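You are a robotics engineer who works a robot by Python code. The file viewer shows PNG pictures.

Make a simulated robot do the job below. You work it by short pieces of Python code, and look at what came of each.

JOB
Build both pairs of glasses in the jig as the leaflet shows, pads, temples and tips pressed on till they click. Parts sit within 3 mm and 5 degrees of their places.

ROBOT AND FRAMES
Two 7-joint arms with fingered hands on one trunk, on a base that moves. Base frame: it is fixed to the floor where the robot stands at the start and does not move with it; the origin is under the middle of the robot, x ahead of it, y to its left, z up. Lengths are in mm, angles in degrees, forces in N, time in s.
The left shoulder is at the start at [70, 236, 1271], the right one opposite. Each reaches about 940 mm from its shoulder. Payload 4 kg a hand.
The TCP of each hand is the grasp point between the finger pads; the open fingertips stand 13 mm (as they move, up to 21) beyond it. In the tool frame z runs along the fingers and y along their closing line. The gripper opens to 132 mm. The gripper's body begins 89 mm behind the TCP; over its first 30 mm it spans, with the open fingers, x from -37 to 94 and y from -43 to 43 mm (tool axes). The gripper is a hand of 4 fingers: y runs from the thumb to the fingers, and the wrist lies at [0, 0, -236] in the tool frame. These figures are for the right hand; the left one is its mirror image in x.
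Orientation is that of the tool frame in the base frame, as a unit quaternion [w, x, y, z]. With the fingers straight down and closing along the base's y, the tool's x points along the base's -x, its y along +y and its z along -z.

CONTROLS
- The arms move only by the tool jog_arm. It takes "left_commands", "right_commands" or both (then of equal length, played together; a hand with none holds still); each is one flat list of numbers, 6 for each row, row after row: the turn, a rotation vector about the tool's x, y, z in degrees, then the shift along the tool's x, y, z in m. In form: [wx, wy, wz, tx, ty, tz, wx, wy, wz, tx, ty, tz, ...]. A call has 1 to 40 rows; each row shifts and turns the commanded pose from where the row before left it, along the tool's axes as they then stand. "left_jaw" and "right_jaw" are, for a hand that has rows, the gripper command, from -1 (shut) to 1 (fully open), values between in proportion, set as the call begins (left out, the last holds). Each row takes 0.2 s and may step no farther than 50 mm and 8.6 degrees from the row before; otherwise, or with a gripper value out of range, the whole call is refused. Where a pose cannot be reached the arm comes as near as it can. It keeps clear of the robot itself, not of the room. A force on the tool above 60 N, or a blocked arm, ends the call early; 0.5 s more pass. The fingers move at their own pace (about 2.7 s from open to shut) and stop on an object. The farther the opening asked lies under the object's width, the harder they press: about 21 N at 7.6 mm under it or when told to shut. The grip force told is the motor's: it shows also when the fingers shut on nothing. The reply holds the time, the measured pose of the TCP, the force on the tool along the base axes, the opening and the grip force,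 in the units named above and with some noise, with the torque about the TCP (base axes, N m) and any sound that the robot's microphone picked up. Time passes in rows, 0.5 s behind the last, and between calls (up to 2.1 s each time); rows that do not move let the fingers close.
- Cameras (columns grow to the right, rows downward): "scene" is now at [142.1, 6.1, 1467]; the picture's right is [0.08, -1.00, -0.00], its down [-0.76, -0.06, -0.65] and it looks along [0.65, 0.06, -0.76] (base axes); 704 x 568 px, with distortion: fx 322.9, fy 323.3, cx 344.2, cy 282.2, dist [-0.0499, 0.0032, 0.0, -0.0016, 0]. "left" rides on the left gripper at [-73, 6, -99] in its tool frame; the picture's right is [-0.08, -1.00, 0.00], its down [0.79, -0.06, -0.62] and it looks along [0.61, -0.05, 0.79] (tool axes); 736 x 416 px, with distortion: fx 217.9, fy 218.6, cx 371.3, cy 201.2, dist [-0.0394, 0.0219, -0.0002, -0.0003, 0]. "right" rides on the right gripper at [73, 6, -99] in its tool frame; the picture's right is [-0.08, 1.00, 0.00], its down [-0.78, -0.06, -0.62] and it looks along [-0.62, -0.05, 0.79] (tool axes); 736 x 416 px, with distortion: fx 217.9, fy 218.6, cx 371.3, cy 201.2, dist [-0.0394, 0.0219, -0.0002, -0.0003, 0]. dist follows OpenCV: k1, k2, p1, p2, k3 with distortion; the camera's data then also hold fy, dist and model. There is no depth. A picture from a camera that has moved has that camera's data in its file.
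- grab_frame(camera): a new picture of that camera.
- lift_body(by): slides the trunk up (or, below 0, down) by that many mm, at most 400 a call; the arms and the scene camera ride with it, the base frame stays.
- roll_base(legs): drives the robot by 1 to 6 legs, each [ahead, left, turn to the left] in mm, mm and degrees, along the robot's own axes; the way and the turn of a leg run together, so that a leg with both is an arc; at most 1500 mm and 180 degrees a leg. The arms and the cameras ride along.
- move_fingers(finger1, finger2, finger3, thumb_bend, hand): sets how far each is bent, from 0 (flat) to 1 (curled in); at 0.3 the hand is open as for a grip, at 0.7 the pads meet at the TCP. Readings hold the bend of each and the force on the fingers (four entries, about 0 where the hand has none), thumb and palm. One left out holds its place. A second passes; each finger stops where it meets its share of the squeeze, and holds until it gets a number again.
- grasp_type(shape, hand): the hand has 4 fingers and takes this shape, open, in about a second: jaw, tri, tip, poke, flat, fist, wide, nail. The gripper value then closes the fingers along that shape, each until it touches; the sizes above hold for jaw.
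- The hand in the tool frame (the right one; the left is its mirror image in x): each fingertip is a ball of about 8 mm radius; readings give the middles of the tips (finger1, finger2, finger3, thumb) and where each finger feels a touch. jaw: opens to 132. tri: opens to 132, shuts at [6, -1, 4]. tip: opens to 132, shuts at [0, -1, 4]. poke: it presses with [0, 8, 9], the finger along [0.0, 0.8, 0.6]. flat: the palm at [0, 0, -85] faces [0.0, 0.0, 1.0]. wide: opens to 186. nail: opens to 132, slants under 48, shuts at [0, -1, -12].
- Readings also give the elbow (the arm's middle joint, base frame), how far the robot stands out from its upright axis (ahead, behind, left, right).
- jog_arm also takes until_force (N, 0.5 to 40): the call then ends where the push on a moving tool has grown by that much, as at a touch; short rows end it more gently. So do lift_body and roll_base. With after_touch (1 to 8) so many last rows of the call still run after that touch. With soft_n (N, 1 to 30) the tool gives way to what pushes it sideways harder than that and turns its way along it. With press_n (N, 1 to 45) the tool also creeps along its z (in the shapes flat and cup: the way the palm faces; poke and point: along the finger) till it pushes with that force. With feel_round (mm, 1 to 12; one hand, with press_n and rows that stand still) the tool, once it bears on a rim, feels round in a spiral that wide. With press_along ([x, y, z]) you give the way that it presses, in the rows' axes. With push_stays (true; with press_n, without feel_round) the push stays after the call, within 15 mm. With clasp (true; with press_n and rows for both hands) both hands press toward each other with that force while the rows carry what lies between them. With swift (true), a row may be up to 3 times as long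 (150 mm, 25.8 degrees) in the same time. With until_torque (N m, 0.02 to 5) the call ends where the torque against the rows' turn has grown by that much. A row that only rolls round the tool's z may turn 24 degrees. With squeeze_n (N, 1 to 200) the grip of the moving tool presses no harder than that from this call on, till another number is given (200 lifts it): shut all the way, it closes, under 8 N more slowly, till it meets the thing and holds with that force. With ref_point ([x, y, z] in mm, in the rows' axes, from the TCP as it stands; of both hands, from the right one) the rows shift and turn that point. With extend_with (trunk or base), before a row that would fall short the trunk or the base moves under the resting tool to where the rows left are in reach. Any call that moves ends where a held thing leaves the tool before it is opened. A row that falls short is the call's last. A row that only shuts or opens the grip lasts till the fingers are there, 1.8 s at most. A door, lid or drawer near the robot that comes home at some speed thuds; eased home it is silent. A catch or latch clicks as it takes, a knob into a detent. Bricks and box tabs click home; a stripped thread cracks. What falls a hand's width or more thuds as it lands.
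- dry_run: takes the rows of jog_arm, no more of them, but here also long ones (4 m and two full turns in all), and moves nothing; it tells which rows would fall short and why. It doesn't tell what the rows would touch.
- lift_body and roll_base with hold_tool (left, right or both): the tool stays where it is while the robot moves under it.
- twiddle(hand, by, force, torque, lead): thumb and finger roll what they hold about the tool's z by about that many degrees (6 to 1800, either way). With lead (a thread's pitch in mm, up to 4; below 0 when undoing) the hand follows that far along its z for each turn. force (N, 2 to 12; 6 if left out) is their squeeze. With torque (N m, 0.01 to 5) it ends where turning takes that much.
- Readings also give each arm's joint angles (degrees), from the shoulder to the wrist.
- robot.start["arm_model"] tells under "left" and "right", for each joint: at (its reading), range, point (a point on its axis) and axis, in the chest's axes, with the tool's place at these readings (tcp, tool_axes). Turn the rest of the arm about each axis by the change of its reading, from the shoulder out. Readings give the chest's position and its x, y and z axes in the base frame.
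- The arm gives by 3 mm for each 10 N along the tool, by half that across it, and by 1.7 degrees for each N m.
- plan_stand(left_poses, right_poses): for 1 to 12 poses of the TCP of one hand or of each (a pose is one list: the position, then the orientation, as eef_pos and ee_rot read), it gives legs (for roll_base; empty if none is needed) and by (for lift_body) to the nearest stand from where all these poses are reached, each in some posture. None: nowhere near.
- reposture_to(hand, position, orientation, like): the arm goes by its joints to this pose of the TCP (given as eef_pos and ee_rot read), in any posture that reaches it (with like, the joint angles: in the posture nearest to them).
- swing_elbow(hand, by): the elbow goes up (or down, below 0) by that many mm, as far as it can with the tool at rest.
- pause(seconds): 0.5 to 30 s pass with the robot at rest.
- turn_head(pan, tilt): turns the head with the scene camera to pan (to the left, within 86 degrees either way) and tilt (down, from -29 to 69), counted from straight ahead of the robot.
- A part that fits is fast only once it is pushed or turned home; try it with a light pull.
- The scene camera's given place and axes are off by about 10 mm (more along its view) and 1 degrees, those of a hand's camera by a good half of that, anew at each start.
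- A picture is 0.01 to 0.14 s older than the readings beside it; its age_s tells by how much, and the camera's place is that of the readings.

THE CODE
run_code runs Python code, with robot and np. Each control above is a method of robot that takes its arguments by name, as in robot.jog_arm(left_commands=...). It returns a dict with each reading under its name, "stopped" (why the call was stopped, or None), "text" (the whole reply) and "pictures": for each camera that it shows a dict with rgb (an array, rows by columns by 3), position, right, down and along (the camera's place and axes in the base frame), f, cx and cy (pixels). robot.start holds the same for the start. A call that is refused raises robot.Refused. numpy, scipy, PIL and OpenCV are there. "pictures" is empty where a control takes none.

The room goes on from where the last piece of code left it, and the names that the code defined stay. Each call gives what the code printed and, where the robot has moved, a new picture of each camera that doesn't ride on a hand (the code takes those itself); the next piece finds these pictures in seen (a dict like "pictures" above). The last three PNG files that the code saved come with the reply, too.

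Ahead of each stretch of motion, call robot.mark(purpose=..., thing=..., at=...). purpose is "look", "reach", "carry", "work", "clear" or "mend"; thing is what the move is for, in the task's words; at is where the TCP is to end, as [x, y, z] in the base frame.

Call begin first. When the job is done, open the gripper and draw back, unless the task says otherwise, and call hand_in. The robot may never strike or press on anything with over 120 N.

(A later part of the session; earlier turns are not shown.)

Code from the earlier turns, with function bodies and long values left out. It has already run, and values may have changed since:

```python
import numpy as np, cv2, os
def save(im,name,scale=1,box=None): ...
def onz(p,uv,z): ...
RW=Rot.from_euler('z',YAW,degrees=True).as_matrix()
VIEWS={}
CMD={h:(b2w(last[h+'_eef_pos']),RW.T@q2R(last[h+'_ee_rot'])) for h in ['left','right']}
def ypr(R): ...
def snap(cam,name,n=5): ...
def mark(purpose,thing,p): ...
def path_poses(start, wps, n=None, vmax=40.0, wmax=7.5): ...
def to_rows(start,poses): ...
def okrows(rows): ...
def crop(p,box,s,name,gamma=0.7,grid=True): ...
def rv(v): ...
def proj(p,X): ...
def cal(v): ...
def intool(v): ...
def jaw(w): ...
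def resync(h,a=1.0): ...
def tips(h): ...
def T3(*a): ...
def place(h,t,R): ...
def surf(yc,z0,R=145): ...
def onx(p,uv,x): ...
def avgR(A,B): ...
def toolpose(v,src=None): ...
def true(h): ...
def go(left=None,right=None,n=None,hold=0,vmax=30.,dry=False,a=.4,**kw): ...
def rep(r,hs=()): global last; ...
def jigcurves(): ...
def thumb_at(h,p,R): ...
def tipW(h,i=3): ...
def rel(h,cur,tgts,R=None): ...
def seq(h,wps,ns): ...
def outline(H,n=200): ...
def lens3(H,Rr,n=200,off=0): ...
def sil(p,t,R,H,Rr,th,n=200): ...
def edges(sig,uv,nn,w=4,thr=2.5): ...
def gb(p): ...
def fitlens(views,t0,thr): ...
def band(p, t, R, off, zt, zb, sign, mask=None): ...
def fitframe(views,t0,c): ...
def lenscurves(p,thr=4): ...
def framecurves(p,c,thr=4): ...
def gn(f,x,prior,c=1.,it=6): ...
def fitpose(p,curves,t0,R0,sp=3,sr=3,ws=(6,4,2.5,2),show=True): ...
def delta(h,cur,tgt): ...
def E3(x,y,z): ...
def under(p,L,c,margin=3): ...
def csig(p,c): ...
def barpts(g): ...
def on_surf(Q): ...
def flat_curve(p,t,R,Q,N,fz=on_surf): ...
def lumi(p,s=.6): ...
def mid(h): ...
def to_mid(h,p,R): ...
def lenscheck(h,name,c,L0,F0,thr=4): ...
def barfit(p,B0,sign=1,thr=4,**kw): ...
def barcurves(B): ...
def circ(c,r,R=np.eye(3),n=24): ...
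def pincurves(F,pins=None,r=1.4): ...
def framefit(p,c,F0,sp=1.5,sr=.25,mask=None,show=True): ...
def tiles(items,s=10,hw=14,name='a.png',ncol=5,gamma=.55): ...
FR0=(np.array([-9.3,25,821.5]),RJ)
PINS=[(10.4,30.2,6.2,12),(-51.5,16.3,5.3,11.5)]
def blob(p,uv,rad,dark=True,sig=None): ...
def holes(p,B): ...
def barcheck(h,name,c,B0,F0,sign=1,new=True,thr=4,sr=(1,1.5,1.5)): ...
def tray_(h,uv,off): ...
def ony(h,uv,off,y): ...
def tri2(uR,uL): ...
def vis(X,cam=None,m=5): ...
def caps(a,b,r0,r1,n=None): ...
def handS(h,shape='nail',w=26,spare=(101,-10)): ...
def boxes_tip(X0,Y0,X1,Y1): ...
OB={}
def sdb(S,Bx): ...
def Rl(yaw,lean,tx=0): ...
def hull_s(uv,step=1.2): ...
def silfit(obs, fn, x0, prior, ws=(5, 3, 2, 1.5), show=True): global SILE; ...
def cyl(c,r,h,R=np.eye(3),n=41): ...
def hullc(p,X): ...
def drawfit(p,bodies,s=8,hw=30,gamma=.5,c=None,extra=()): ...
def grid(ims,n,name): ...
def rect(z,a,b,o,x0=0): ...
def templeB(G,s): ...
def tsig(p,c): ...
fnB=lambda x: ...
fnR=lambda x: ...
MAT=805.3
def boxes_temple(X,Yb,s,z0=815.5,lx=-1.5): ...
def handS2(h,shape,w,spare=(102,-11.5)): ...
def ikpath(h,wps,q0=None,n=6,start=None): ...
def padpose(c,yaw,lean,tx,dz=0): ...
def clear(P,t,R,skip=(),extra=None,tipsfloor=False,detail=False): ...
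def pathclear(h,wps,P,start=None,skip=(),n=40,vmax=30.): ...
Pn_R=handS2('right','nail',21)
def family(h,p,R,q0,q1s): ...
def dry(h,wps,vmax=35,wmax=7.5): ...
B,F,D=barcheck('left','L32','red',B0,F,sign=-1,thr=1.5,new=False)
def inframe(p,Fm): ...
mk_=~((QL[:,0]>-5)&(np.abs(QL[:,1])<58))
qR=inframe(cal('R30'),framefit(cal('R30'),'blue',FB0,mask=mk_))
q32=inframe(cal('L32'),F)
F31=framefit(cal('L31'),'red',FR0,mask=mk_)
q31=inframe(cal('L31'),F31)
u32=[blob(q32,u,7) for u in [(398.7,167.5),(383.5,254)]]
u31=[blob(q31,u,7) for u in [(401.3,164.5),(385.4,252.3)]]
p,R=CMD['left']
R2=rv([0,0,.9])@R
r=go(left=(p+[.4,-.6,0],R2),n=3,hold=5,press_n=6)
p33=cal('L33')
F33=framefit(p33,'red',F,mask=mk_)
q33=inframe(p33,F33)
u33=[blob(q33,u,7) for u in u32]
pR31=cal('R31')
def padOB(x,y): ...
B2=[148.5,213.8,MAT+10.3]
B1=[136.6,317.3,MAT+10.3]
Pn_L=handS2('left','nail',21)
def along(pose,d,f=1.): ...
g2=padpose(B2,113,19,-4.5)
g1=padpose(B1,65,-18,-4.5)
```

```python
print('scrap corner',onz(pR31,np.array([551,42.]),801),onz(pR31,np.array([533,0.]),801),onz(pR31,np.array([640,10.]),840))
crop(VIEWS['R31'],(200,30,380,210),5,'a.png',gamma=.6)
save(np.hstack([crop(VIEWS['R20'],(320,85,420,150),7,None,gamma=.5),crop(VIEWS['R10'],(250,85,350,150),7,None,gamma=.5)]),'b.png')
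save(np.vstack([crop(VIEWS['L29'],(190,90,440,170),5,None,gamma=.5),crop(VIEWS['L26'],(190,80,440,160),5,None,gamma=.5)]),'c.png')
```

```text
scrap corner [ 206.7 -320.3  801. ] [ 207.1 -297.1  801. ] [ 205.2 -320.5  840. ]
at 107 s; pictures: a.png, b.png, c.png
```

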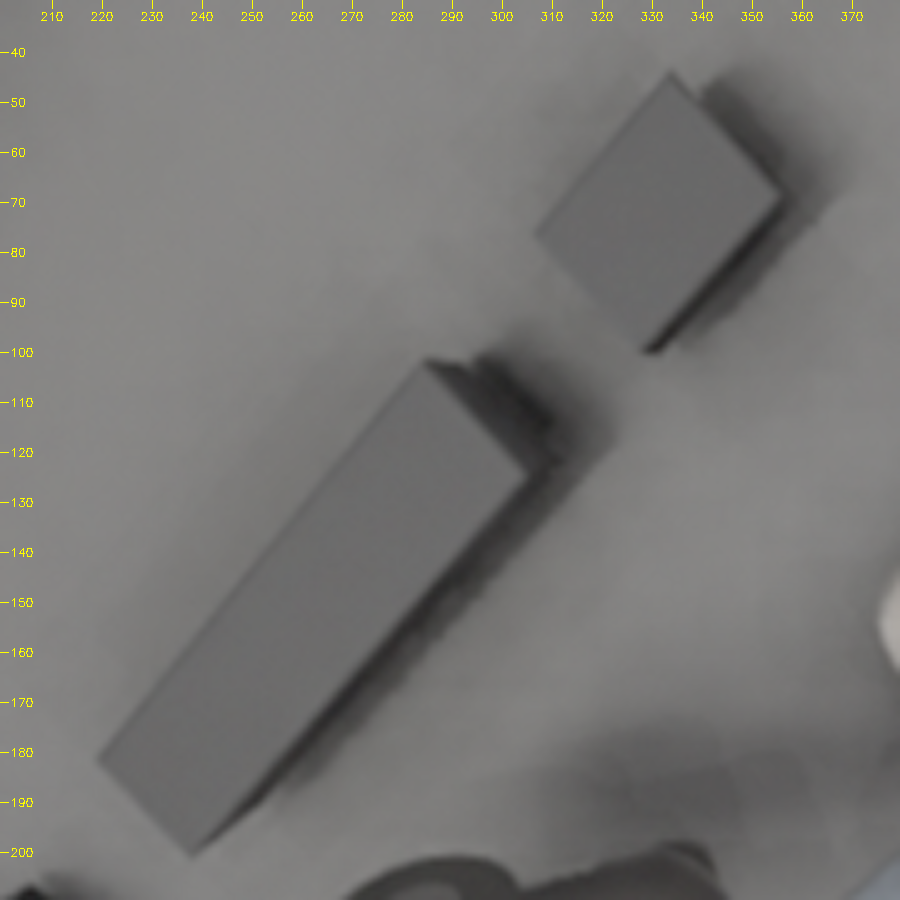

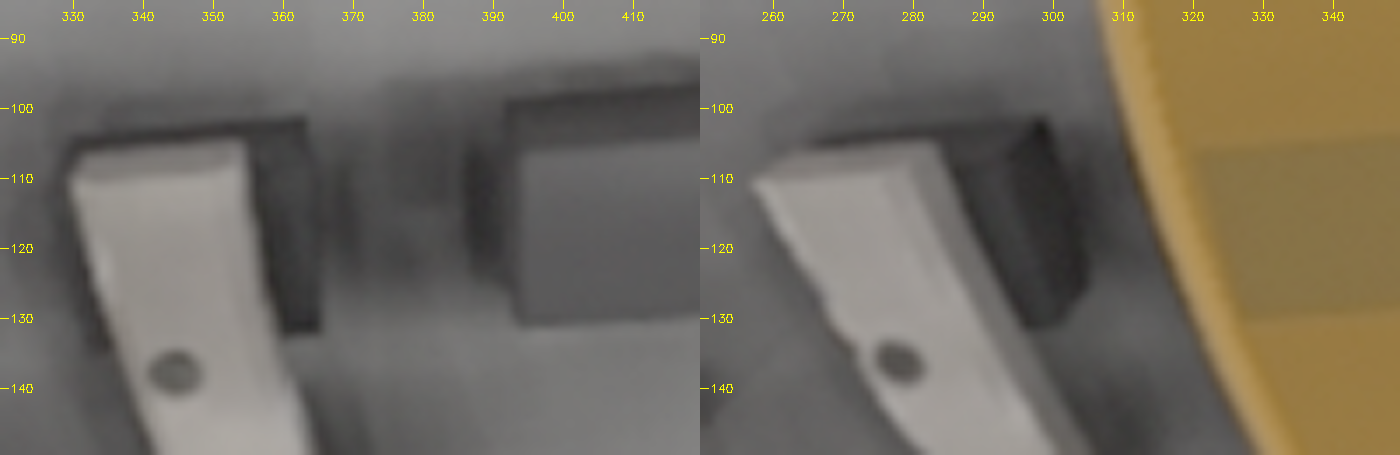

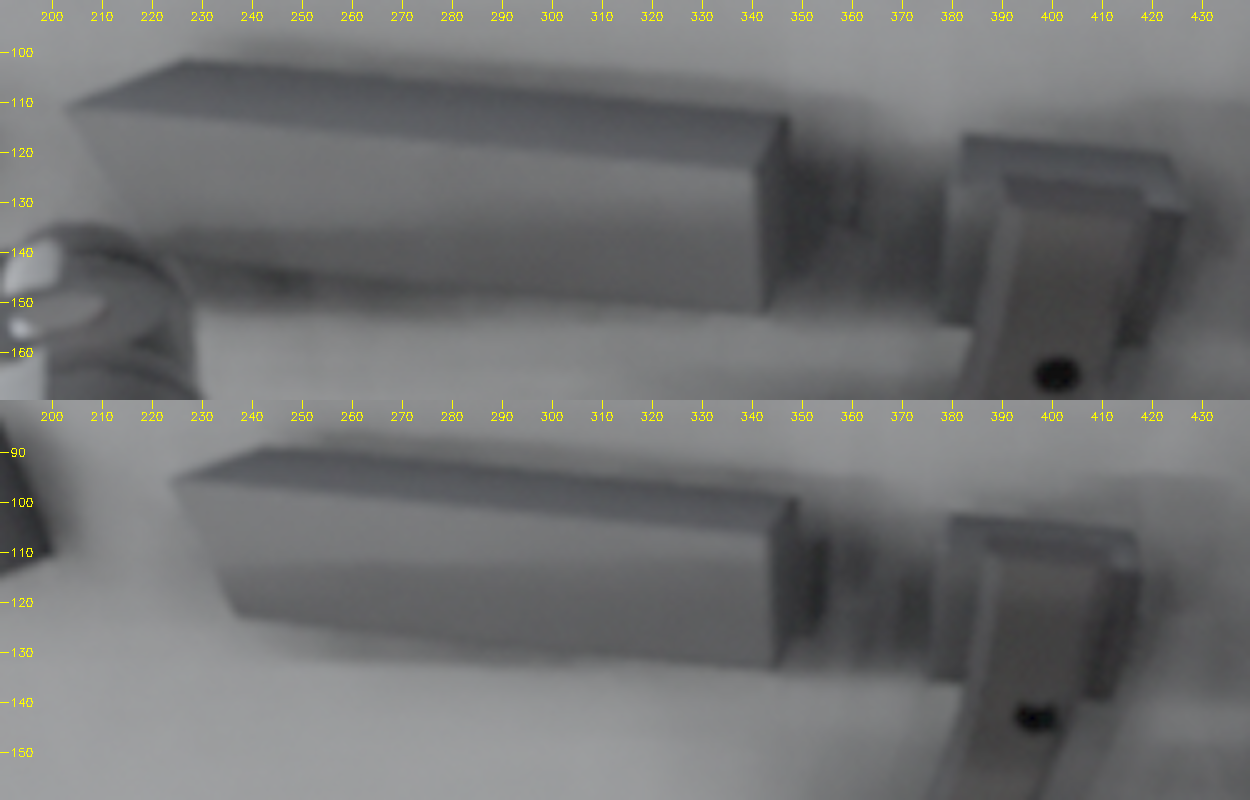

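```python
p=cal('L29')
def upto(p,ub,ut):
    b=onz(p,np.array(ub,float),MAT);zs=np.arange(805,840,.2);e=[np.linalg.norm(proj(p,[b[0],b[1],z])[0]-ut) for z in zs];return b,zs[np.argmin(e)].round(1),round(min(e),1)
print('rail +X',upto(p,(347.5,113),(340.5,123.5)),'rail -X',upto(p,(226.5,101.5),(202.5,111)),'block -X',upto(p,(382.5,116.5),(379,126)),'block +X',upto(p,(423.5,120.5),(426.5,131.5)))
p=cal('R20');print('rail',upto(p,(391.5,99),(394,106.5)),'block',upto(p,(363,101.5),(364,107)))
for nm,yc,dx in [('trayR',265.5,0),('trayB',-215.3,2.5)]:
    L=[]
    for s_ in [1,-1]:
        for ya,yb,dz in [(28.5,37,-2.5),(37,44.8,0)]:
            y=sorted([yc+s_*ya,yc+s_*yb]);L+=[[24+dx,82+dx,*y,800,828.5+dz],[-85+dx,-3+dx,*y,800,828.5+dz],[98+dx,117+dx,*y,800,821+dz]]
    OB[nm]=L
OB['scrap']=[[203,400,-323,-58,800,850]]
W2=[102.6,-300.8,MAT+10.3];OB['pW2']=padOB(*W2[:2])
for yaw in [-132,-130,-128,-126,-124]:
    print(yaw,[(lean,[c for c in clear(Pn_R,*padpose(W2,yaw,lean,-4),skip=['pW2','mat'],detail=True)[:2]]) for lean in [18,22]])
for yaw in [110,113,116]:
    print(yaw,[(lean,[c for c in clear(Pn_L,*padpose(B2,yaw,lean,-4.5),skip=['pB2','mat'],detail=True)[:3]]) for lean in [19]])
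for yaw in [60,63,66]:
    print(yaw,[(lean,[c for c in clear(Pn_L,*padpose(B1,yaw,lean,-4.5),skip=['pB1','mat'],detail=True)[:3]]) for lean in [-18]])
```

```text
rail +X (array([ 80.1, 308.2, 805.3]), np.float64(821.0), np.float64(0.6)) rail -X (array([ 20.7, 307.8, 805.3]), np.float64(821.8), np.float64(0.1)) block -X (array([ 96.7, 308.4, 805.3]), np.float64(819.0), np.float64(2.0)) block +X (array([116.1, 308.6, 805.3]), np.float64(819.6), np.float64(0.6))
rail (array([  82.9, -257.3,  805.3]), np.float64(821.6), np.float64(0.1)) block (array([  99.6, -257.2,  805.3]), np.float64(816.8), np.float64(1.6))
-132 [(18, [(2.6, 'trayB', 'thumb'), (6.2, 'tBlueR', 'tipF')]), (22, [(3.4, 'trayB', 'thumb'), (6.1, 'tBlueR', 'tipF')])]
-130 [(18, [(3.9, 'trayB', 'thumb'), (5.5, 'tBlueR', 'tipF')]), (22, [(4.8, 'trayB', 'thumb'), (5.5, 'tBlueR', 'tipF')])]
-128 [(18, [(4.8, 'tBlueR', 'tipF'), (5.3, 'trayB', 'thumb')]), (22, [(4.8, 'tBlueR', 'tipF'), (6.3, 'trayB', 'thumb')])]
-126 [(18, [(3.9, 'tBlueR', 'tipF'), (6.7, 'trayB', 'thumb')]), (22, [(4.0, 'tBlueR', 'tipF'), (7.8, 'trayB', 'thumb')])]
-124 [(18, [(3.1, 'tBlueR', 'tipF'), (8.2, 'trayB', 'thumb')]), (22, [(3.2, 'tBlueR', 'tipF'), (9.3, 'trayB', 'thumb')])]
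110 [(19, [(-1.1, 'trayR', 'spare'), (6.7, 'tRedR', 'tipF'), (11.8, 'leaflet', 'thumb')])]
113 [(19, [(2.2, 'trayR', 'spare'), (5.5, 'tRedR', 'tipF'), (12.5, 'leaflet', 'thumb')])]
116 [(19, [(4.1, 'tRedR', 'tipF'), (5.3, 'trayR', 'spare'), (13.3, 'leaflet', 'thumb')])]
60 [(-18, [(5.1, 'eB1', 'tipT'), (6.9, 'tRedL', 'tipF'), (8.9, 'trayR', 'tipF')])]
63 [(-18, [(6.6, 'eB1', 'tipT'), (6.9, 'trayR', 'spare'), (8.0, 'tRedL', 'tipF')])]
66 [(-18, [(3.9, 'trayR', 'spare'), (8.1, 'eB1', 'tipT'), (8.4, 'tRedL', 'cam')])]
at 107 s; pictures: none, as the robot has not moved
```

```python
for nm,yc,dx in [('trayR',265,0),('trayB',-214.3,2.5)]:
    L=[]
    for s_ in [1,-1]:
        for ya,yb,dz in [(28.5,37,-2),(37,44.5,0)]:
            y=sorted([yc+s_*ya,yc+s_*yb]);L+=[[20+dx,81+dx,*y,800,823+dz],[-88+dx,-3+dx,*y,800,828+dz],[97+dx,116.5+dx,*y,800,820+dz]]
    OB[nm]=L
pL,RL=CMD['left']
g2=padpose(B2,113,19,-4.5)
wpL=[(pL+[0,0,14],RL),(np.array([-3,50,882.]),Rl(92,2,-5)),(np.array([35,190,905.]),Rl(102,14,-4.5)),(np.array([105,222,893.]),Rl(110,19,-4.5)),along(g2,62,.4),along(g2,24,.2)]
pathclear('left',wpL,Pn_L,n=60)
gW2=padpose(W2,-129,20,-4.3)
wpR=[along(gW2,20,.2),along(gW2,13,.2)]
pathclear('right',wpR,Pn_R)
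def go2(left=None,right=None,pre=None,post=None,n=None,vmax=35,hold=1,a=.4,dry=False,**kw):
    # like go, with still rows before (pre) or after (post) for each hand
    tg={h:([w] if isinstance(w,tuple) else w) for h,w in [('left',left),('right',right)] if w is not None};pre=pre or {};rows={}
    for h,w in tg.items():
        N=(n or {}).get(h) or len(path_poses(CMD[h],w,vmax=vmax))
        while not okrows(to_rows(CMD[h],path_poses(CMD[h],w,N,vmax=vmax))): N+=1
        rows[h]=np.vstack([np.zeros((pre.get(h,0),6)),to_rows(CMD[h],path_poses(CMD[h],w,N,vmax=vmax))])
    M=max(len(x) for x in rows.values())+hold
    args={h+'_commands':np.vstack([x,np.zeros((M-len(x),6))]).ravel().tolist() for h,x in rows.items()}
    d=robot.dry_run(**args)['text'].split('\n')[0];print('rows',{h:len(x) for h,x in rows.items()},d)
    if dry or 'short' in d: return None
    r=robot.jog_arm(**args,**kw);rep(r,())
    for h,w in tg.items():
        t,R=true(h)
        if r['stopped'] is None: CMD[h]=(np.array(w[-1][0],float),w[-1][1]);print('  err',t-CMD[h][0],ypr(R)-ypr(CMD[h][1]));resync(h,a)
        else: CMD[h]=(t,R)
        T=np.array(r[h+'_fingertips'])
        print(' ',h,t,ypr(R),'F',RW.T@np.array(r[h+'_contact_force']),'w',r[h+'_grip_width'],'g',r[h+'_grip_force'],'ff',r[h+'_finger forces'],'q',np.round(r[h+'_joint angles']))
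        print('    tips',T[[1,3]].ravel(),'W',(t+T[[1,3]]@R.T).ravel(),'spare',T[[0,2],1:].ravel())
    return r
go2(wpL,wpR,pre={'left':2},n={'right':7},dry=True)
```

```text
left clear: {'red': (-1.9, 'tipT', 0), 'tRedR': (10.2, 'spare', 59)}
right clear: {'pW2': (17.3, 'tipF', 12), 'tBlueR': (6.1, 'tipF', 39)}
rows {'left': 15, 'right': 7} every row is in reach
at 107 s; pictures: scene
```

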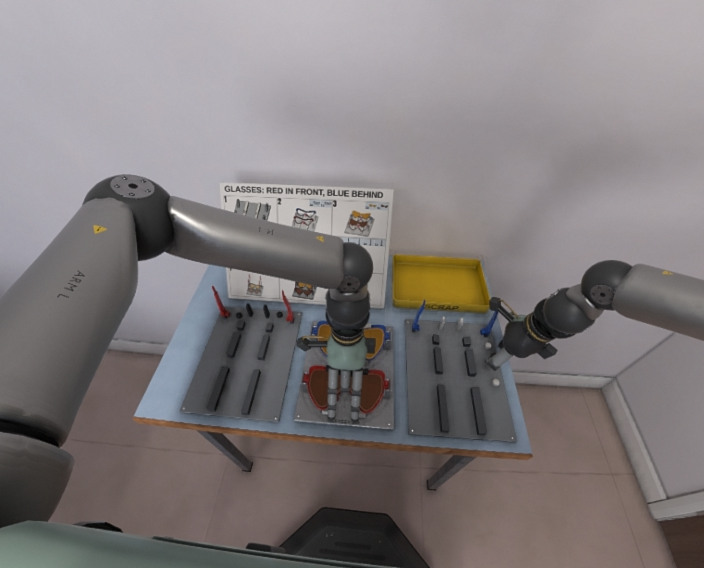

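```python
def pathclear(h,wps,P,start=None,skip=(),n=50,vmax=35.,lim=25):
    ps_=path_poses(start or CMD[h],wps,n,vmax=vmax);best={}
    for i,(p_,R_) in enumerate(ps_):
        for c in clear(P,p_,R_,skip,detail=True):
            if c[1] not in best or c[0]<best[c[1]][0]: best[c[1]]=(c[0],c[2],i)
    print(h,'clear:',{k:v for k,v in best.items() if v[0]<lim});return best
bb=pathclear('left',wpL,Pn_L,skip=['red'])
if min(v[0] for k,v in bb.items())>8:
    mark('reach','black nose pad',wpL[-1][0])
    r=go2(wpL,wpR,pre={'left':2},n={'right':8,'left':16},left_jaw=jaw(21.5))
    snap('left','L34');snap('right','R32')
    crop(VIEWS['L34'],(0,0,736,416),2,'a.png',gamma=.5);crop(VIEWS['R32'],(0,0,736,416),2,'b.png',gamma=.6)
```

```text
left clear: {'blue': (8.4, 'tipT', 0), 'mat': (23.5, 'thumb', 0), 'tRedR': (10.2, 'spare', 49), 'trayR': (19.6, 'tipF', 49), 'eB2': (12.8, 'tipT', 47), 'tRedL': (20.2, 'cam', 44), 'pB2': (18.3, 'tipT', 49)}
rows {'left': 18, 'right': 8} every row is in reach
t 111.1 stopped None
  err [-1.1  2.2 -3.5] [ 0.2 -0.3 -0.1]
  left [146.5 213.2 825.2] [113.2  -4.8  18.9] F [-0.2 -0.3  0.3] w 21.9 g 0.0 ff [0.1, 0.0, 0.0, 0.1, 0.0, 0.0] q [  86.   42. -112.   79.  -50.   15.  -26.]
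    tips [  0.5  18.5 -10.9  -0.1 -21.  -12.1] W [129.1 209.1 837.2 165.  225.5 834.8] spare [100.3 -10.4 101.3 -12.7]
  err [0.4 1.3 0.6] [-0.1 -0.   0. ]
  right [ 106.6 -298.4  818.3] [-129.1   -4.3   20. ] F [-0.1 -0.5  0.4] w 21.4 g 0.1 ff [0.0, 0.0, 0.1, 0.1, 0.0, 0.0] q [  83.   58. -110.   99.  -44.   -8.  166.]
    tips [  0.5  19.3 -11.1   0.  -20.4 -12.8] W [ 118.8 -312.6  830.3   87.3 -288.3  828.7] spare [102.1 -11.4 103.  -11.8]
at 111 s; pictures: scene, a.png, b.png
```

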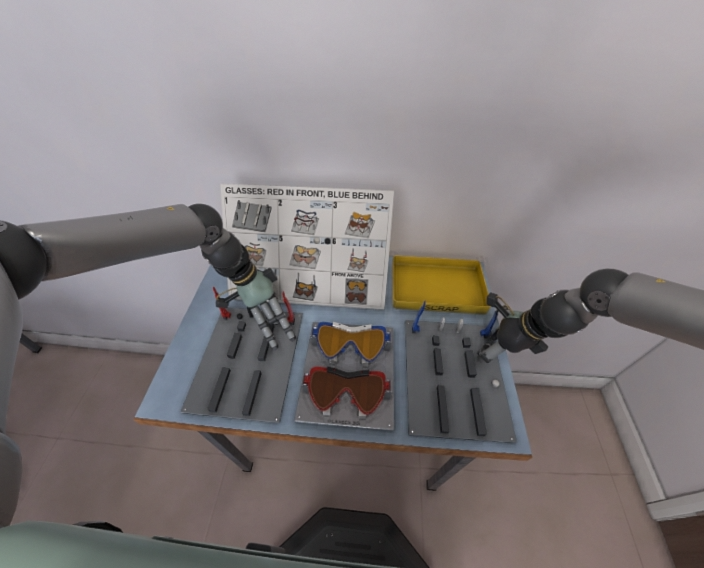

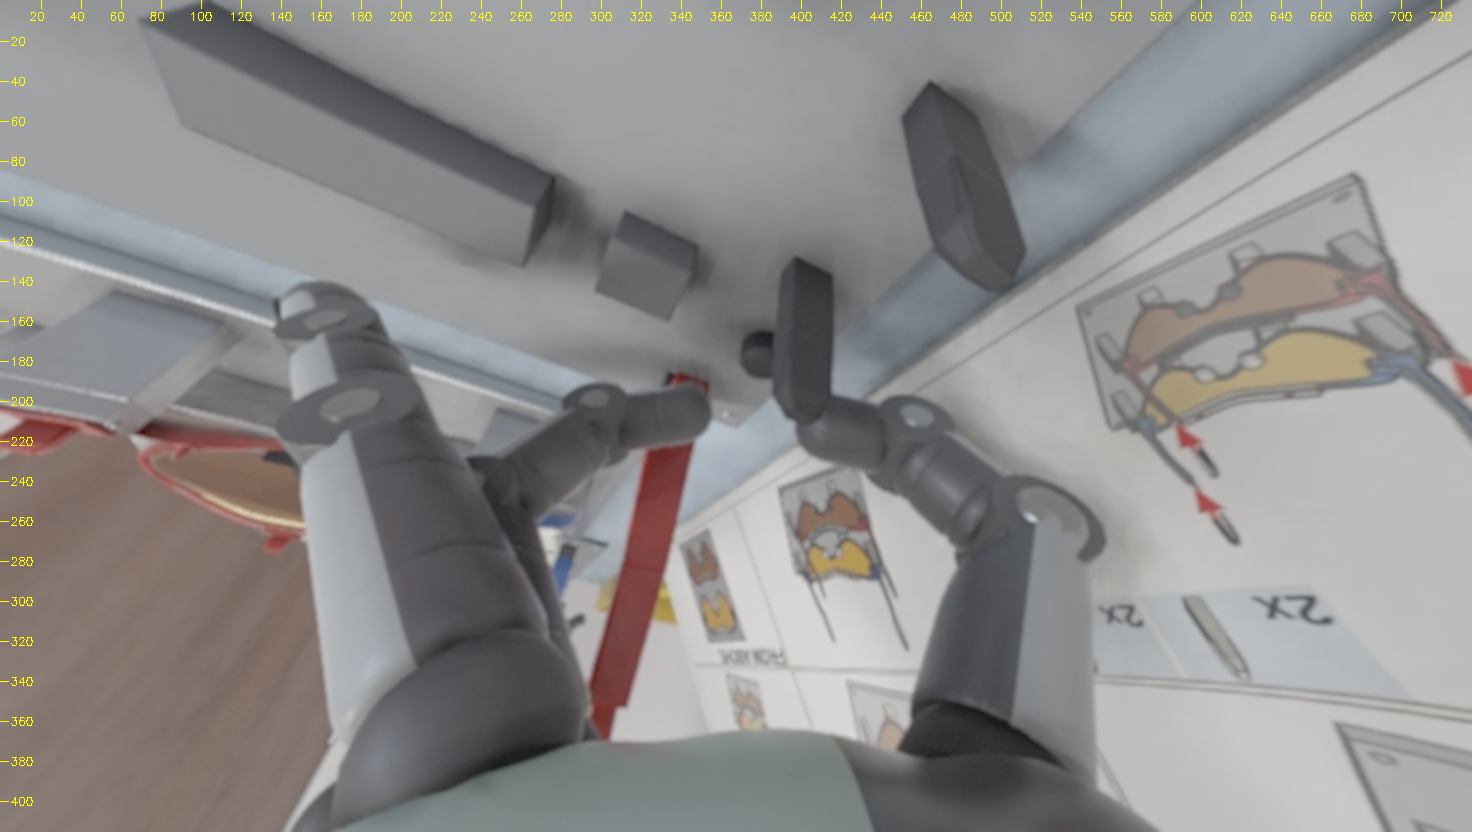

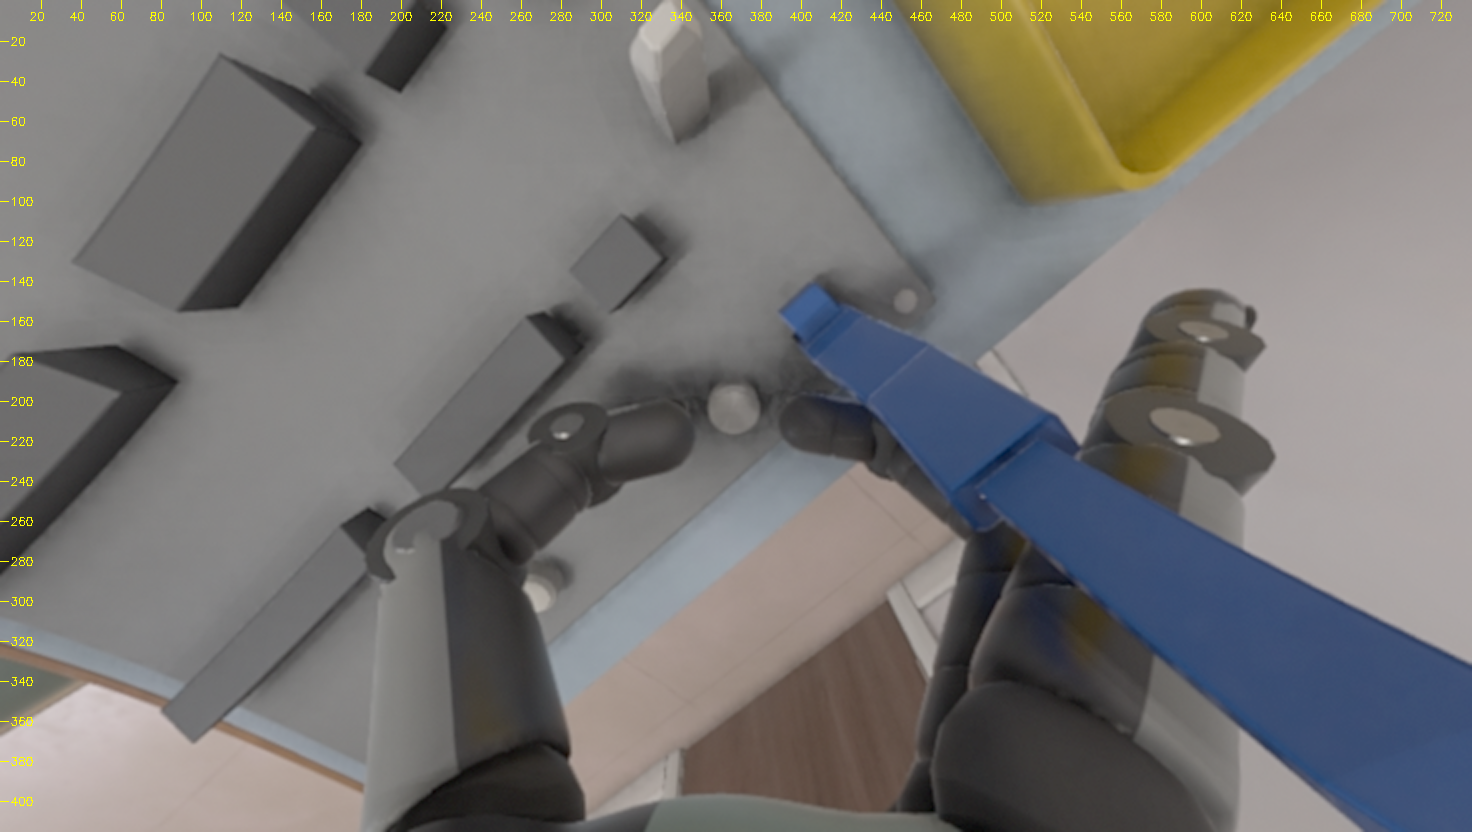

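```python
resync('left',1.)
def padfit(v,c,white,h=8,r=7.5,zs=.7,mask=None,R=np.eye(3),top=False,sr=.01):
    p=cal(v);sg=lumi(p)*(1 if white else -1)
    fn=(lambda x:[circ(x[:3]+rv(x[4:7])@R[:,2]*h,x[3],rv(x[4:7])@R,41)[:-1]]) if top else (lambda x:[cyl(x[:3],x[3],h,rv(x[4:7])@R)])
    x=silfit([(p,sg,2,mask)],fn,[*c,r,0,0,0],[3,3,zs,.15,sr,sr,.01],ws=(5,3,2,1.5));return x,p,fn
def ballfit(v,sign=-1):
    # image-based fingertip centres in the tool frame (z from the readings)
    p=intool(v);T=np.array(VIEWS[v]['tips']);out=[]
    for i,rad,d in [(1,7.9,-1),(3,9.,1)]:
        def fn(x,i=i,rad=rad):
            c=T[i]+x;e=c-p['position'];e/=np.linalg.norm(e);a=np.cross(e,[0,1,0]);a/=np.linalg.norm(a)
            return [circ(c,rad,np.c_[a,np.cross(e,a),e],49)[:-1]]
        dy=proj(p,T[i]+[0,d,0])[0]-proj(p,T[i])[0];dy/=np.linalg.norm(dy)
        x=silfit([(p,-lumi(p),2,lambda q,Nn,X:Nn@dy>.45)],fn,[0,0,0],[1.5,2,.01],ws=(4,3,2),show=False);out.append(T[i]+x)
    return np.array(out)
xR_,p,fn=padfit('R32',[102.6,-300.8,805.6],True,top=True);im1=drawfit(p,fn(xR_),9,45,.7)
bt=ballfit('R32');print('balls',bt,np.array(VIEWS['R32']['tips'])[[1,3]]);t,R=p['tool'];print('W',t+bt@R.T)
xL_,p2,fn=padfit('L34',[148.5,213.8,805.6],False,r=7.2,mask=lambda q,Nn,X:q[:,0]<384);im2=drawfit(p2,fn(xL_),9,45,.45)
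btL=ballfit('L34');print('balls',btL,np.array(VIEWS['L34']['tips'])[[1,3]]);t2,R2=p2['tool'];print('W',t2+btL@R2.T)
grid([im1,im2],2,'a.png')
print('pW1',T3(('R32',(269,297)),('R31',(292,247))), onz(p,np.array([269,297.5]),813.6))
```

```text
[ 104.02 -301.47  805.59    7.49    0.     -0.     -0.  ] medres 0.07 [75] sd [0.18 0.21 0.68 0.08 0.01 0.01 0.01]
balls [[ -0.1  20.  -11.1]
 [ -0.6 -19.1 -12.8]] [[  0.5  19.3 -11.1]
 [  0.  -20.4 -12.8]]
W [[ 119.  -313.5  830.2]
 [  88.  -289.6  828.6]]
[148.67 213.06 805.49   7.16   0.     0.     0.  ] medres 0.22 [34] sd [0.37 0.75 0.65 0.14 0.01 0.01 0.01]
balls [[ -0.3  19.2 -10.9]
 [  0.5 -20.4 -12.1]] [[  0.5  18.5 -10.9]
 [ -0.1 -21.  -12.1]]
W [[128.2 209.5 837. ]
 [164.6 224.8 835.1]]
pW1 (array([  19.8, -301. ,  820.7]), [array([-0.4, -0.2]), array([0.4, 0.2])]) [  12.7 -303.5  813.6]
at 111 s; pictures: a.png
```

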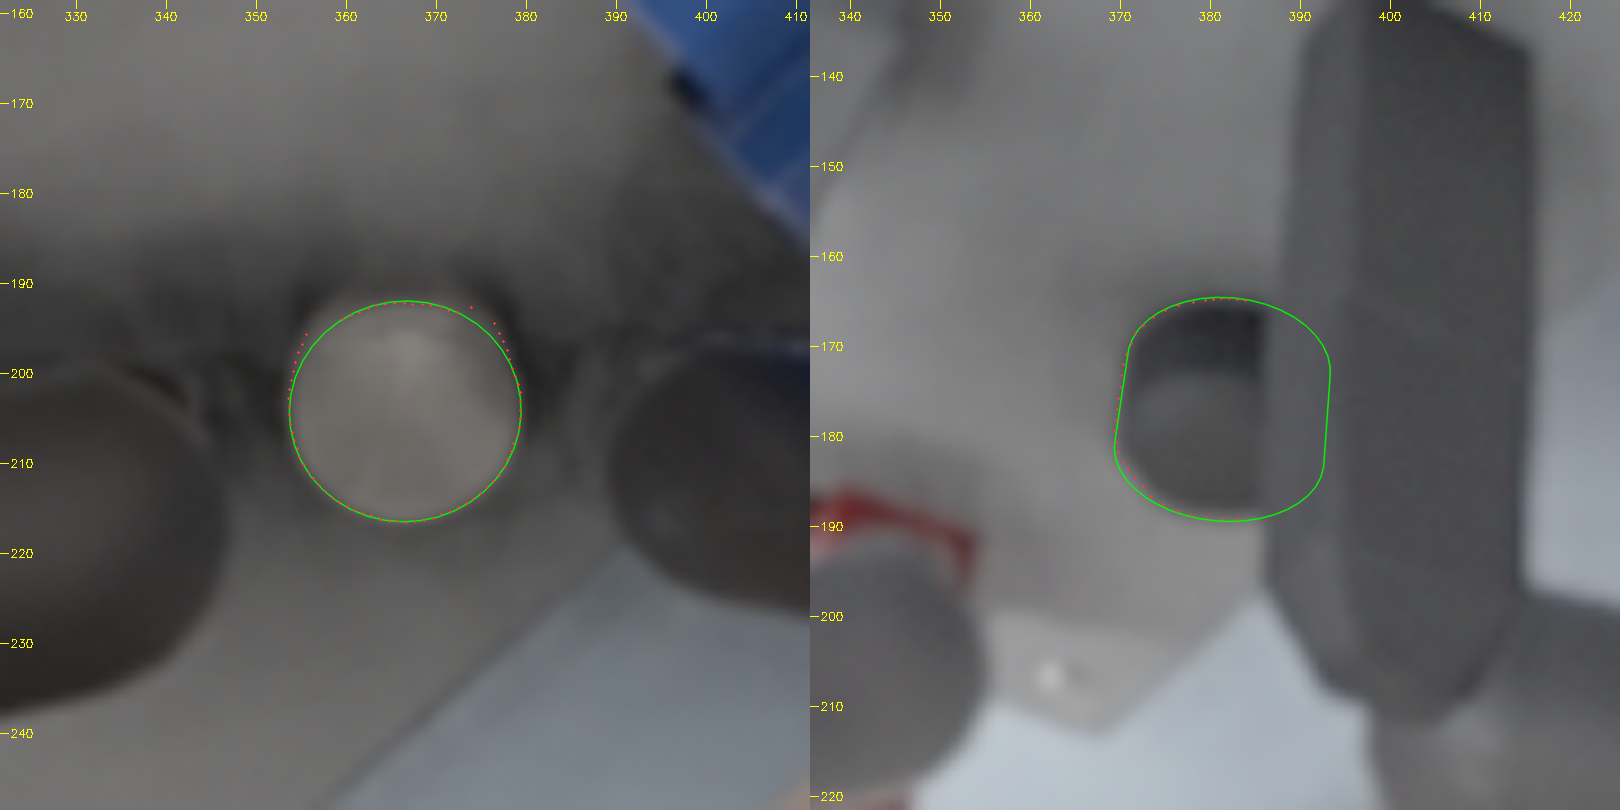

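```python
pL,RL=CMD['left'];pR,RR=CMD['right']
tL=true('left')[0];tR=true('right')[0];print(tL-pL,tR-pR,t2-tL,t-tR)
dL=np.array([2.8,-3.9,0]);dR=np.array([.1,.4,0])
rowsL=to_rows(CMD['left'],[(pL+dL*u+[0,0,z],RL) for u,z in [(.3,-2),(.75,-6),(1,-10.5),(1,-14.5),(1,-17.5),(1,-19),(1,-19.7),(1,-20.4),(1,-21.1),(1,-21.8),(1,-22.5)]]).ravel().tolist()
rowsR=to_rows(CMD['right'],[(pR+dR*u+[0,0,z],RR) for u,z in [(.5,-1),(1,-3.5),(1,-6.5),(1,-9.5),(1,-11.5),(1,-12.6),(1,-13.3),(1,-14),(1,-14.7),(1,-15.4),(1,-16.1)]]).ravel().tolist()
mark('reach','white nose pad',pR+dR+[0,0,-14])
r=robot.jog_arm(left_commands=rowsL,right_commands=rowsR,until_force=1.5);rep(r,('left','right'))
for h in ['left','right']: resync(h,1.);tips(h);print(r[h+'_finger forces'],r[h+'_touch'])
snap('left','L35');snap('right','R33')
xR_,p,fn=padfit('R33',xR_[:3],True,top=True);im1=drawfit(p,fn(xR_),9,45,.7)
bt=ballfit('R33');t,R=p['tool'];print('balls-pad',t+bt@R.T-xR_[:3])
xL_,p2,fn=padfit('L35',xL_[:3],False,r=7.2);im2=drawfit(p2,fn(xL_),9,45,.45)
t2,R2=p2['tool'];print('balls-pad',t2+btL@R2.T-xL_[:3])
grid([im1,im2],2,'a.png')
```

```text
[0. 0. 0.] [0.3 0.8 0.3] [0. 0. 0.] [-0.  0.  0.]
t 113.3 stopped stopped in row 9 (right hand): the force on the tool changed by as much as was asked; the commanded pose now lies on the row's line, as far along as the tool got
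  left [150.7 209.4 807.4] [113.2  -4.7  19. ] F [-0.5  0.5  0.1] w 21.9 g 0.1
  right [ 105.5 -299.8  805.3] [-129.2   -4.4   19.9] F [ 0.  -0.9  1.2] w 21.4 g 0.0
left true [150.7 209.4 807.4] [113.2  -4.7  19. ] tips tool [  0.5  18.5 -10.9  -0.1 -21.  -12.1] W [133.3 205.3 819.4 169.2 221.7 817.1]
Traceback (most recent call last):
  File "code120", line 8, in <module>
    for h in ['left','right']: resync(h,1.);tips(h);print(r[h+'_finger forces'],r[h+'_touch'])
                                                                                ~^^^^^^^^^^^^
KeyError: 'left_touch'
at 113 s; pictures: scene
```

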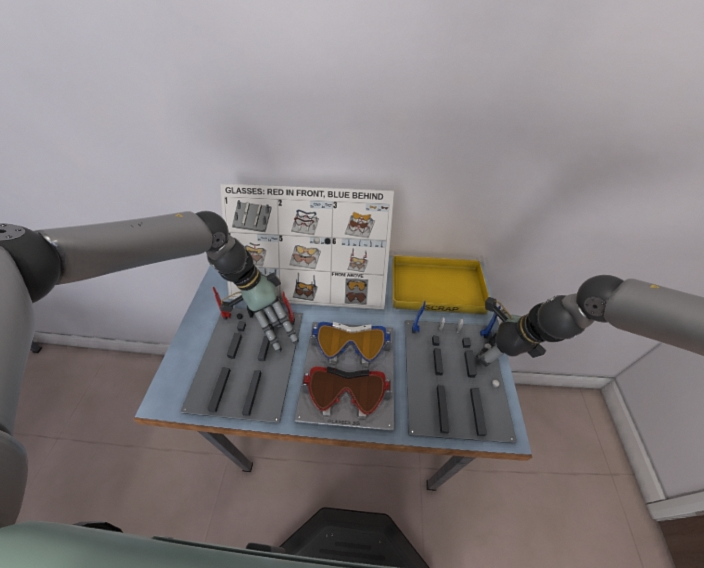

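```python
for h in ['left','right']: resync(h,1.);tips(h);print(r[h+'_finger forces'],r.get(h+'_touch'))
snap('left','L35');snap('right','R33')
xR_,p,fn=padfit('R33',xR_[:3],True,top=True);im1=drawfit(p,fn(xR_),9,45,.7)
bt=ballfit('R33');t,R=p['tool'];print('balls-pad',t+bt@R.T-xR_[:3])
xL_,p2,fn=padfit('L35',xL_[:3],False,r=7.2);im2=drawfit(p2,fn(xL_),9,45,.45)
t2,R2=p2['tool'];print('balls-pad',t2+btL@R2.T-xL_[:3])
grid([im1,im2],2,'a.png');crop(VIEWS['L35'],(0,0,736,416),2,'b.png',gamma=.5)
```

```text
left true [150.7 209.4 807.4] [113.2  -4.7  19. ] tips tool [  0.5  18.5 -10.9  -0.1 -21.  -12.1] W [133.3 205.3 819.4 169.2 221.7 817.1]
[0.1, 0.0, 0.1, 0.1, 0.0, 0.0] None
right true [ 105.5 -299.8  805.3] [-129.2   -4.4   19.9] tips tool [  0.5  19.3 -11.1   0.  -20.4 -12.8] W [ 117.7 -314.   817.4   86.3 -289.7  815.8]
[0.0, 0.0, 0.0, 0.0, 0.4, 0.0] [None, None, None, [-5.8, -21.7, -3.6]]
[ 104.41 -301.95  805.58    7.49    0.     -0.     -0.  ] medres 0.11 [79] sd [0.18 0.21 0.67 0.07 0.01 0.01 0.01]
balls-pad [[ 14.1 -13.1  11.8]
 [-17.6  11.   10.1]]
[149.22 213.03 805.56   7.22  -0.    -0.     0.  ] medres 0.12 [49] sd [0.37 0.8  0.6  0.13 0.01 0.01 0.01]
balls-pad [[-16.8  -7.3  13.6]
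 [ 19.6   7.9  11.8]]
at 113 s; pictures: a.png, b.png
```

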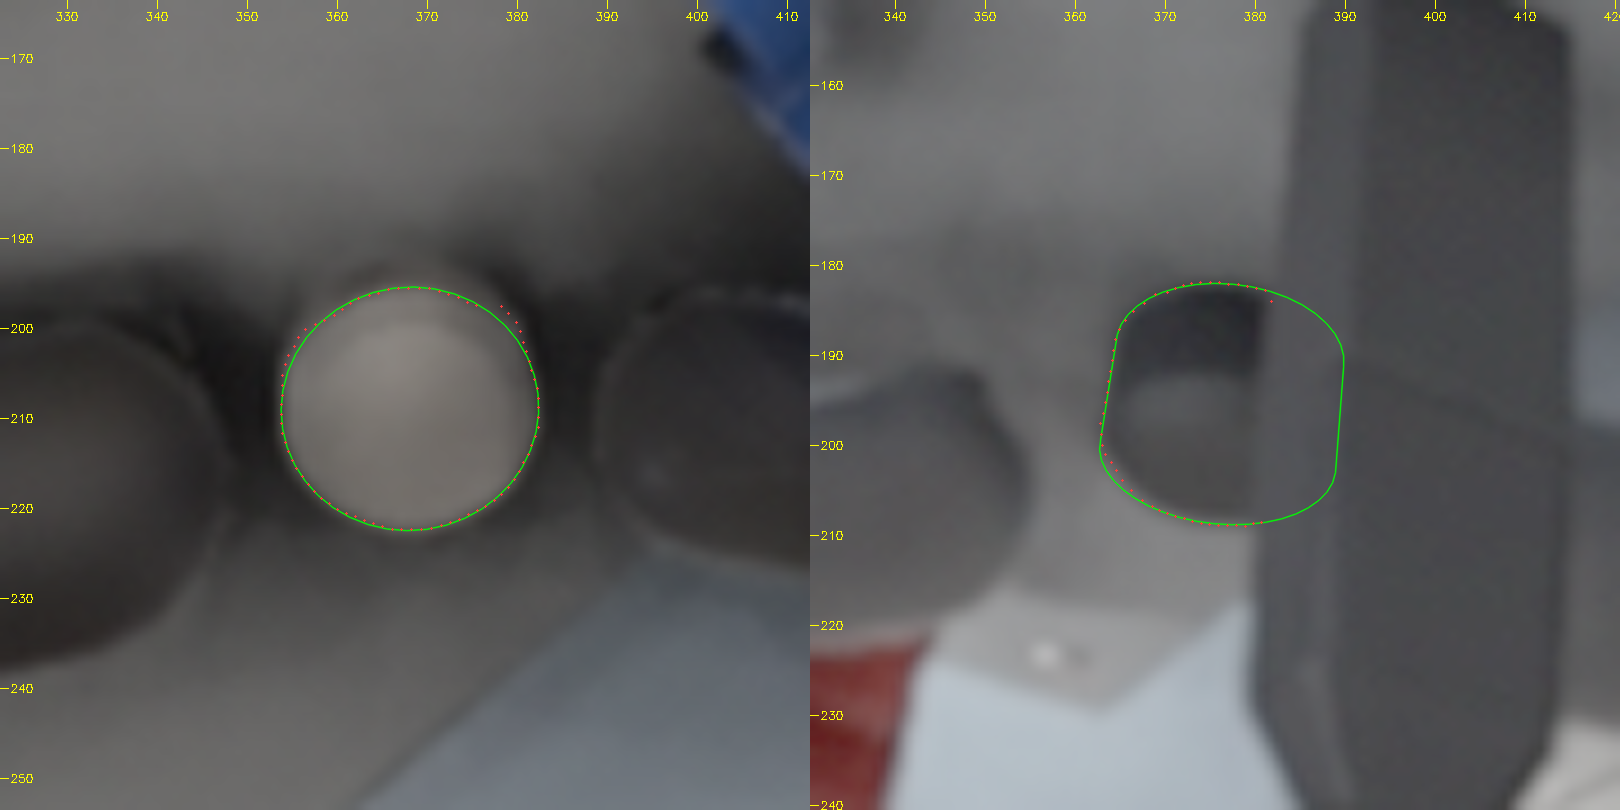

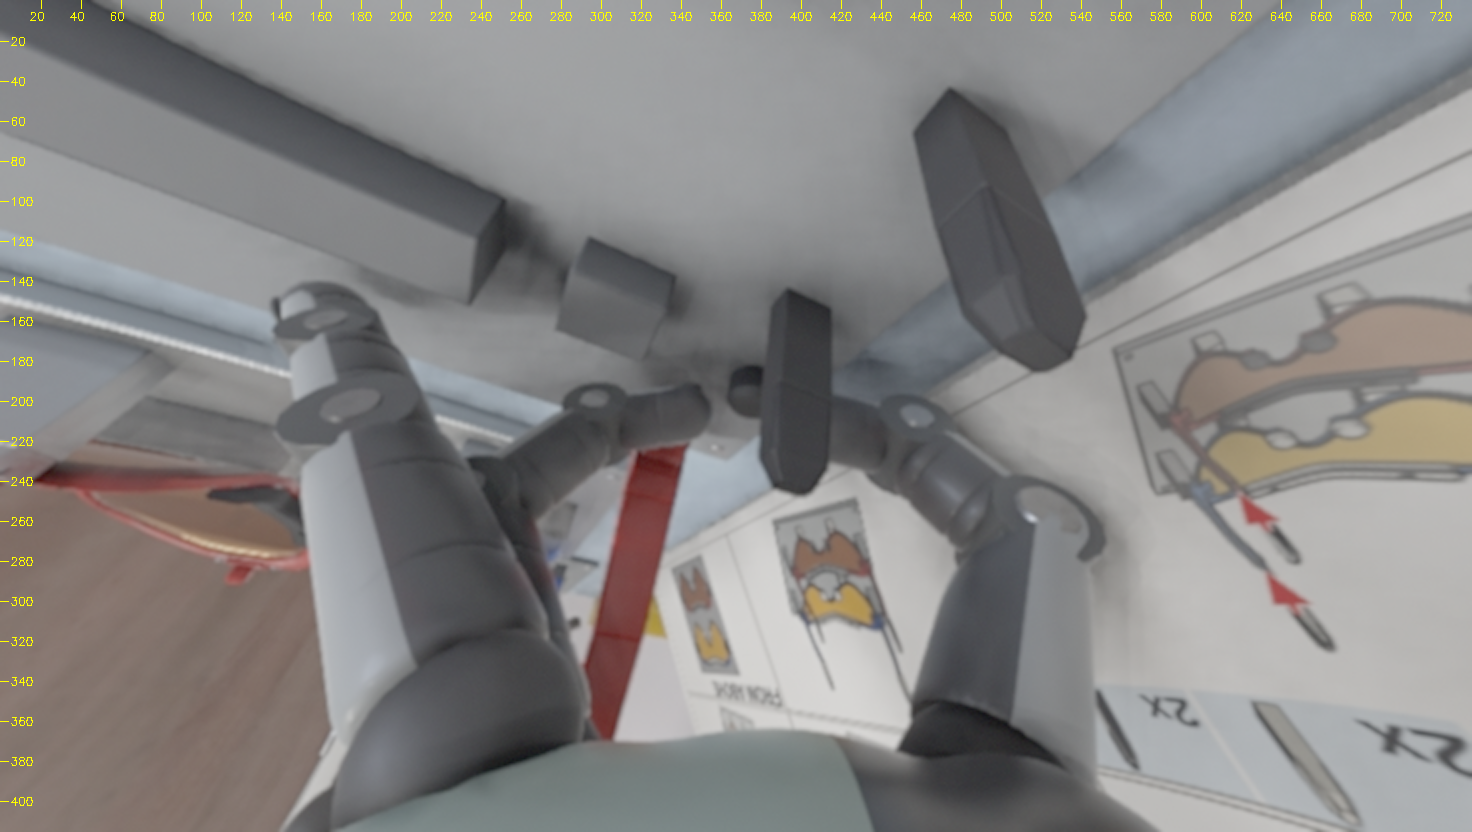

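```python
pL,RL=CMD['left'];pR,RR=CMD['right']
rowsL=to_rows(CMD['left'],[(pL+np.array([-.7,0,0])*u+[0,0,z],RL) for u,z in [(.6,-.6),(1,-1.3),(1,-2.),(1,-2.6)]]).ravel().tolist()
rowsR=to_rows(CMD['right'],[(pR+np.array([1.2,1.3,0])*u+[0,0,z],RR) for u,z in [(.5,.4),(1,.4),(1,.2),(1,.2)]]).ravel().tolist()
r=robot.jog_arm(left_commands=rowsL,right_commands=rowsR,until_force=1.5);rep(r,('left','right'))
for h in ['left','right']: resync(h,1.);print(r[h+'_finger forces'],r.get(h+'_touch'))
def padrel(h,v,c,white,bt=None,top=None,**kw):
    snap(h,v);x,p,fn=padfit(v,c,white,top=white if top is None else top,r=7.5 if white else 7.2,**kw);t,R=p['tool']
    if bt is None: bt=ballfit(v)
    d=t+bt@R.T-x[:3];m=d.mean(0);y=R[:,1]*[1,1,0];y/=np.linalg.norm(y);m=m+.55*y;xx=np.cross(y,[0,0,-1])
    print(h,'balls-pad',d.ravel(),'mid off',m[:2],'along pinch',round(m@y,2),'across',round(m@xx,2))
    return x,m,drawfit(p,fn(x),9,45,.7 if white else .45)
xR_,mR,im1=padrel('right','R34',xR_[:3],True);xL_,mL,im2=padrel('left','L36',xL_[:3],False,bt=btL)
grid([im1,im2],2,'a.png')
```

```text
t 114.4 stopped None
  left [150.1 209.4 806. ] [113.3  -4.7  19. ] F [ 0.9 -0.9  0.8] w 21.9 g 0.1
  right [ 106.8 -296.9  805.2] [-129.2   -4.4   20. ] F [ 0.6 -0.3  0.3] w 20.9 g 0.0
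[0.0, 0.0, 0.0, 0.1, 0.0, 0.0] None
[0.0, 0.1, 0.0, 0.0, 0.2, 0.0] None
[ 104.03 -300.81  805.46    7.43    0.     -0.      0.  ] medres 0.12 [76] sd [0.19 0.23 0.67 0.07 0.01 0.01 0.01]
right balls-pad [ 15.8 -11.   11.9 -15.9  13.4   9.7] mid off [0.4 0.9] along pinch -0.26 across 0.9
[149.67 212.39 805.73   7.23  -0.    -0.     0.  ] medres 0.13 [49] sd [0.39 0.82 0.59 0.13 0.01 0.01 0.01]
left balls-pad [-17.8  -6.6  12.   18.6   8.6  10.2] mid off [-0.1  0.8] along pinch -0.19 across -0.76
at 114 s; pictures: scene, a.png
```

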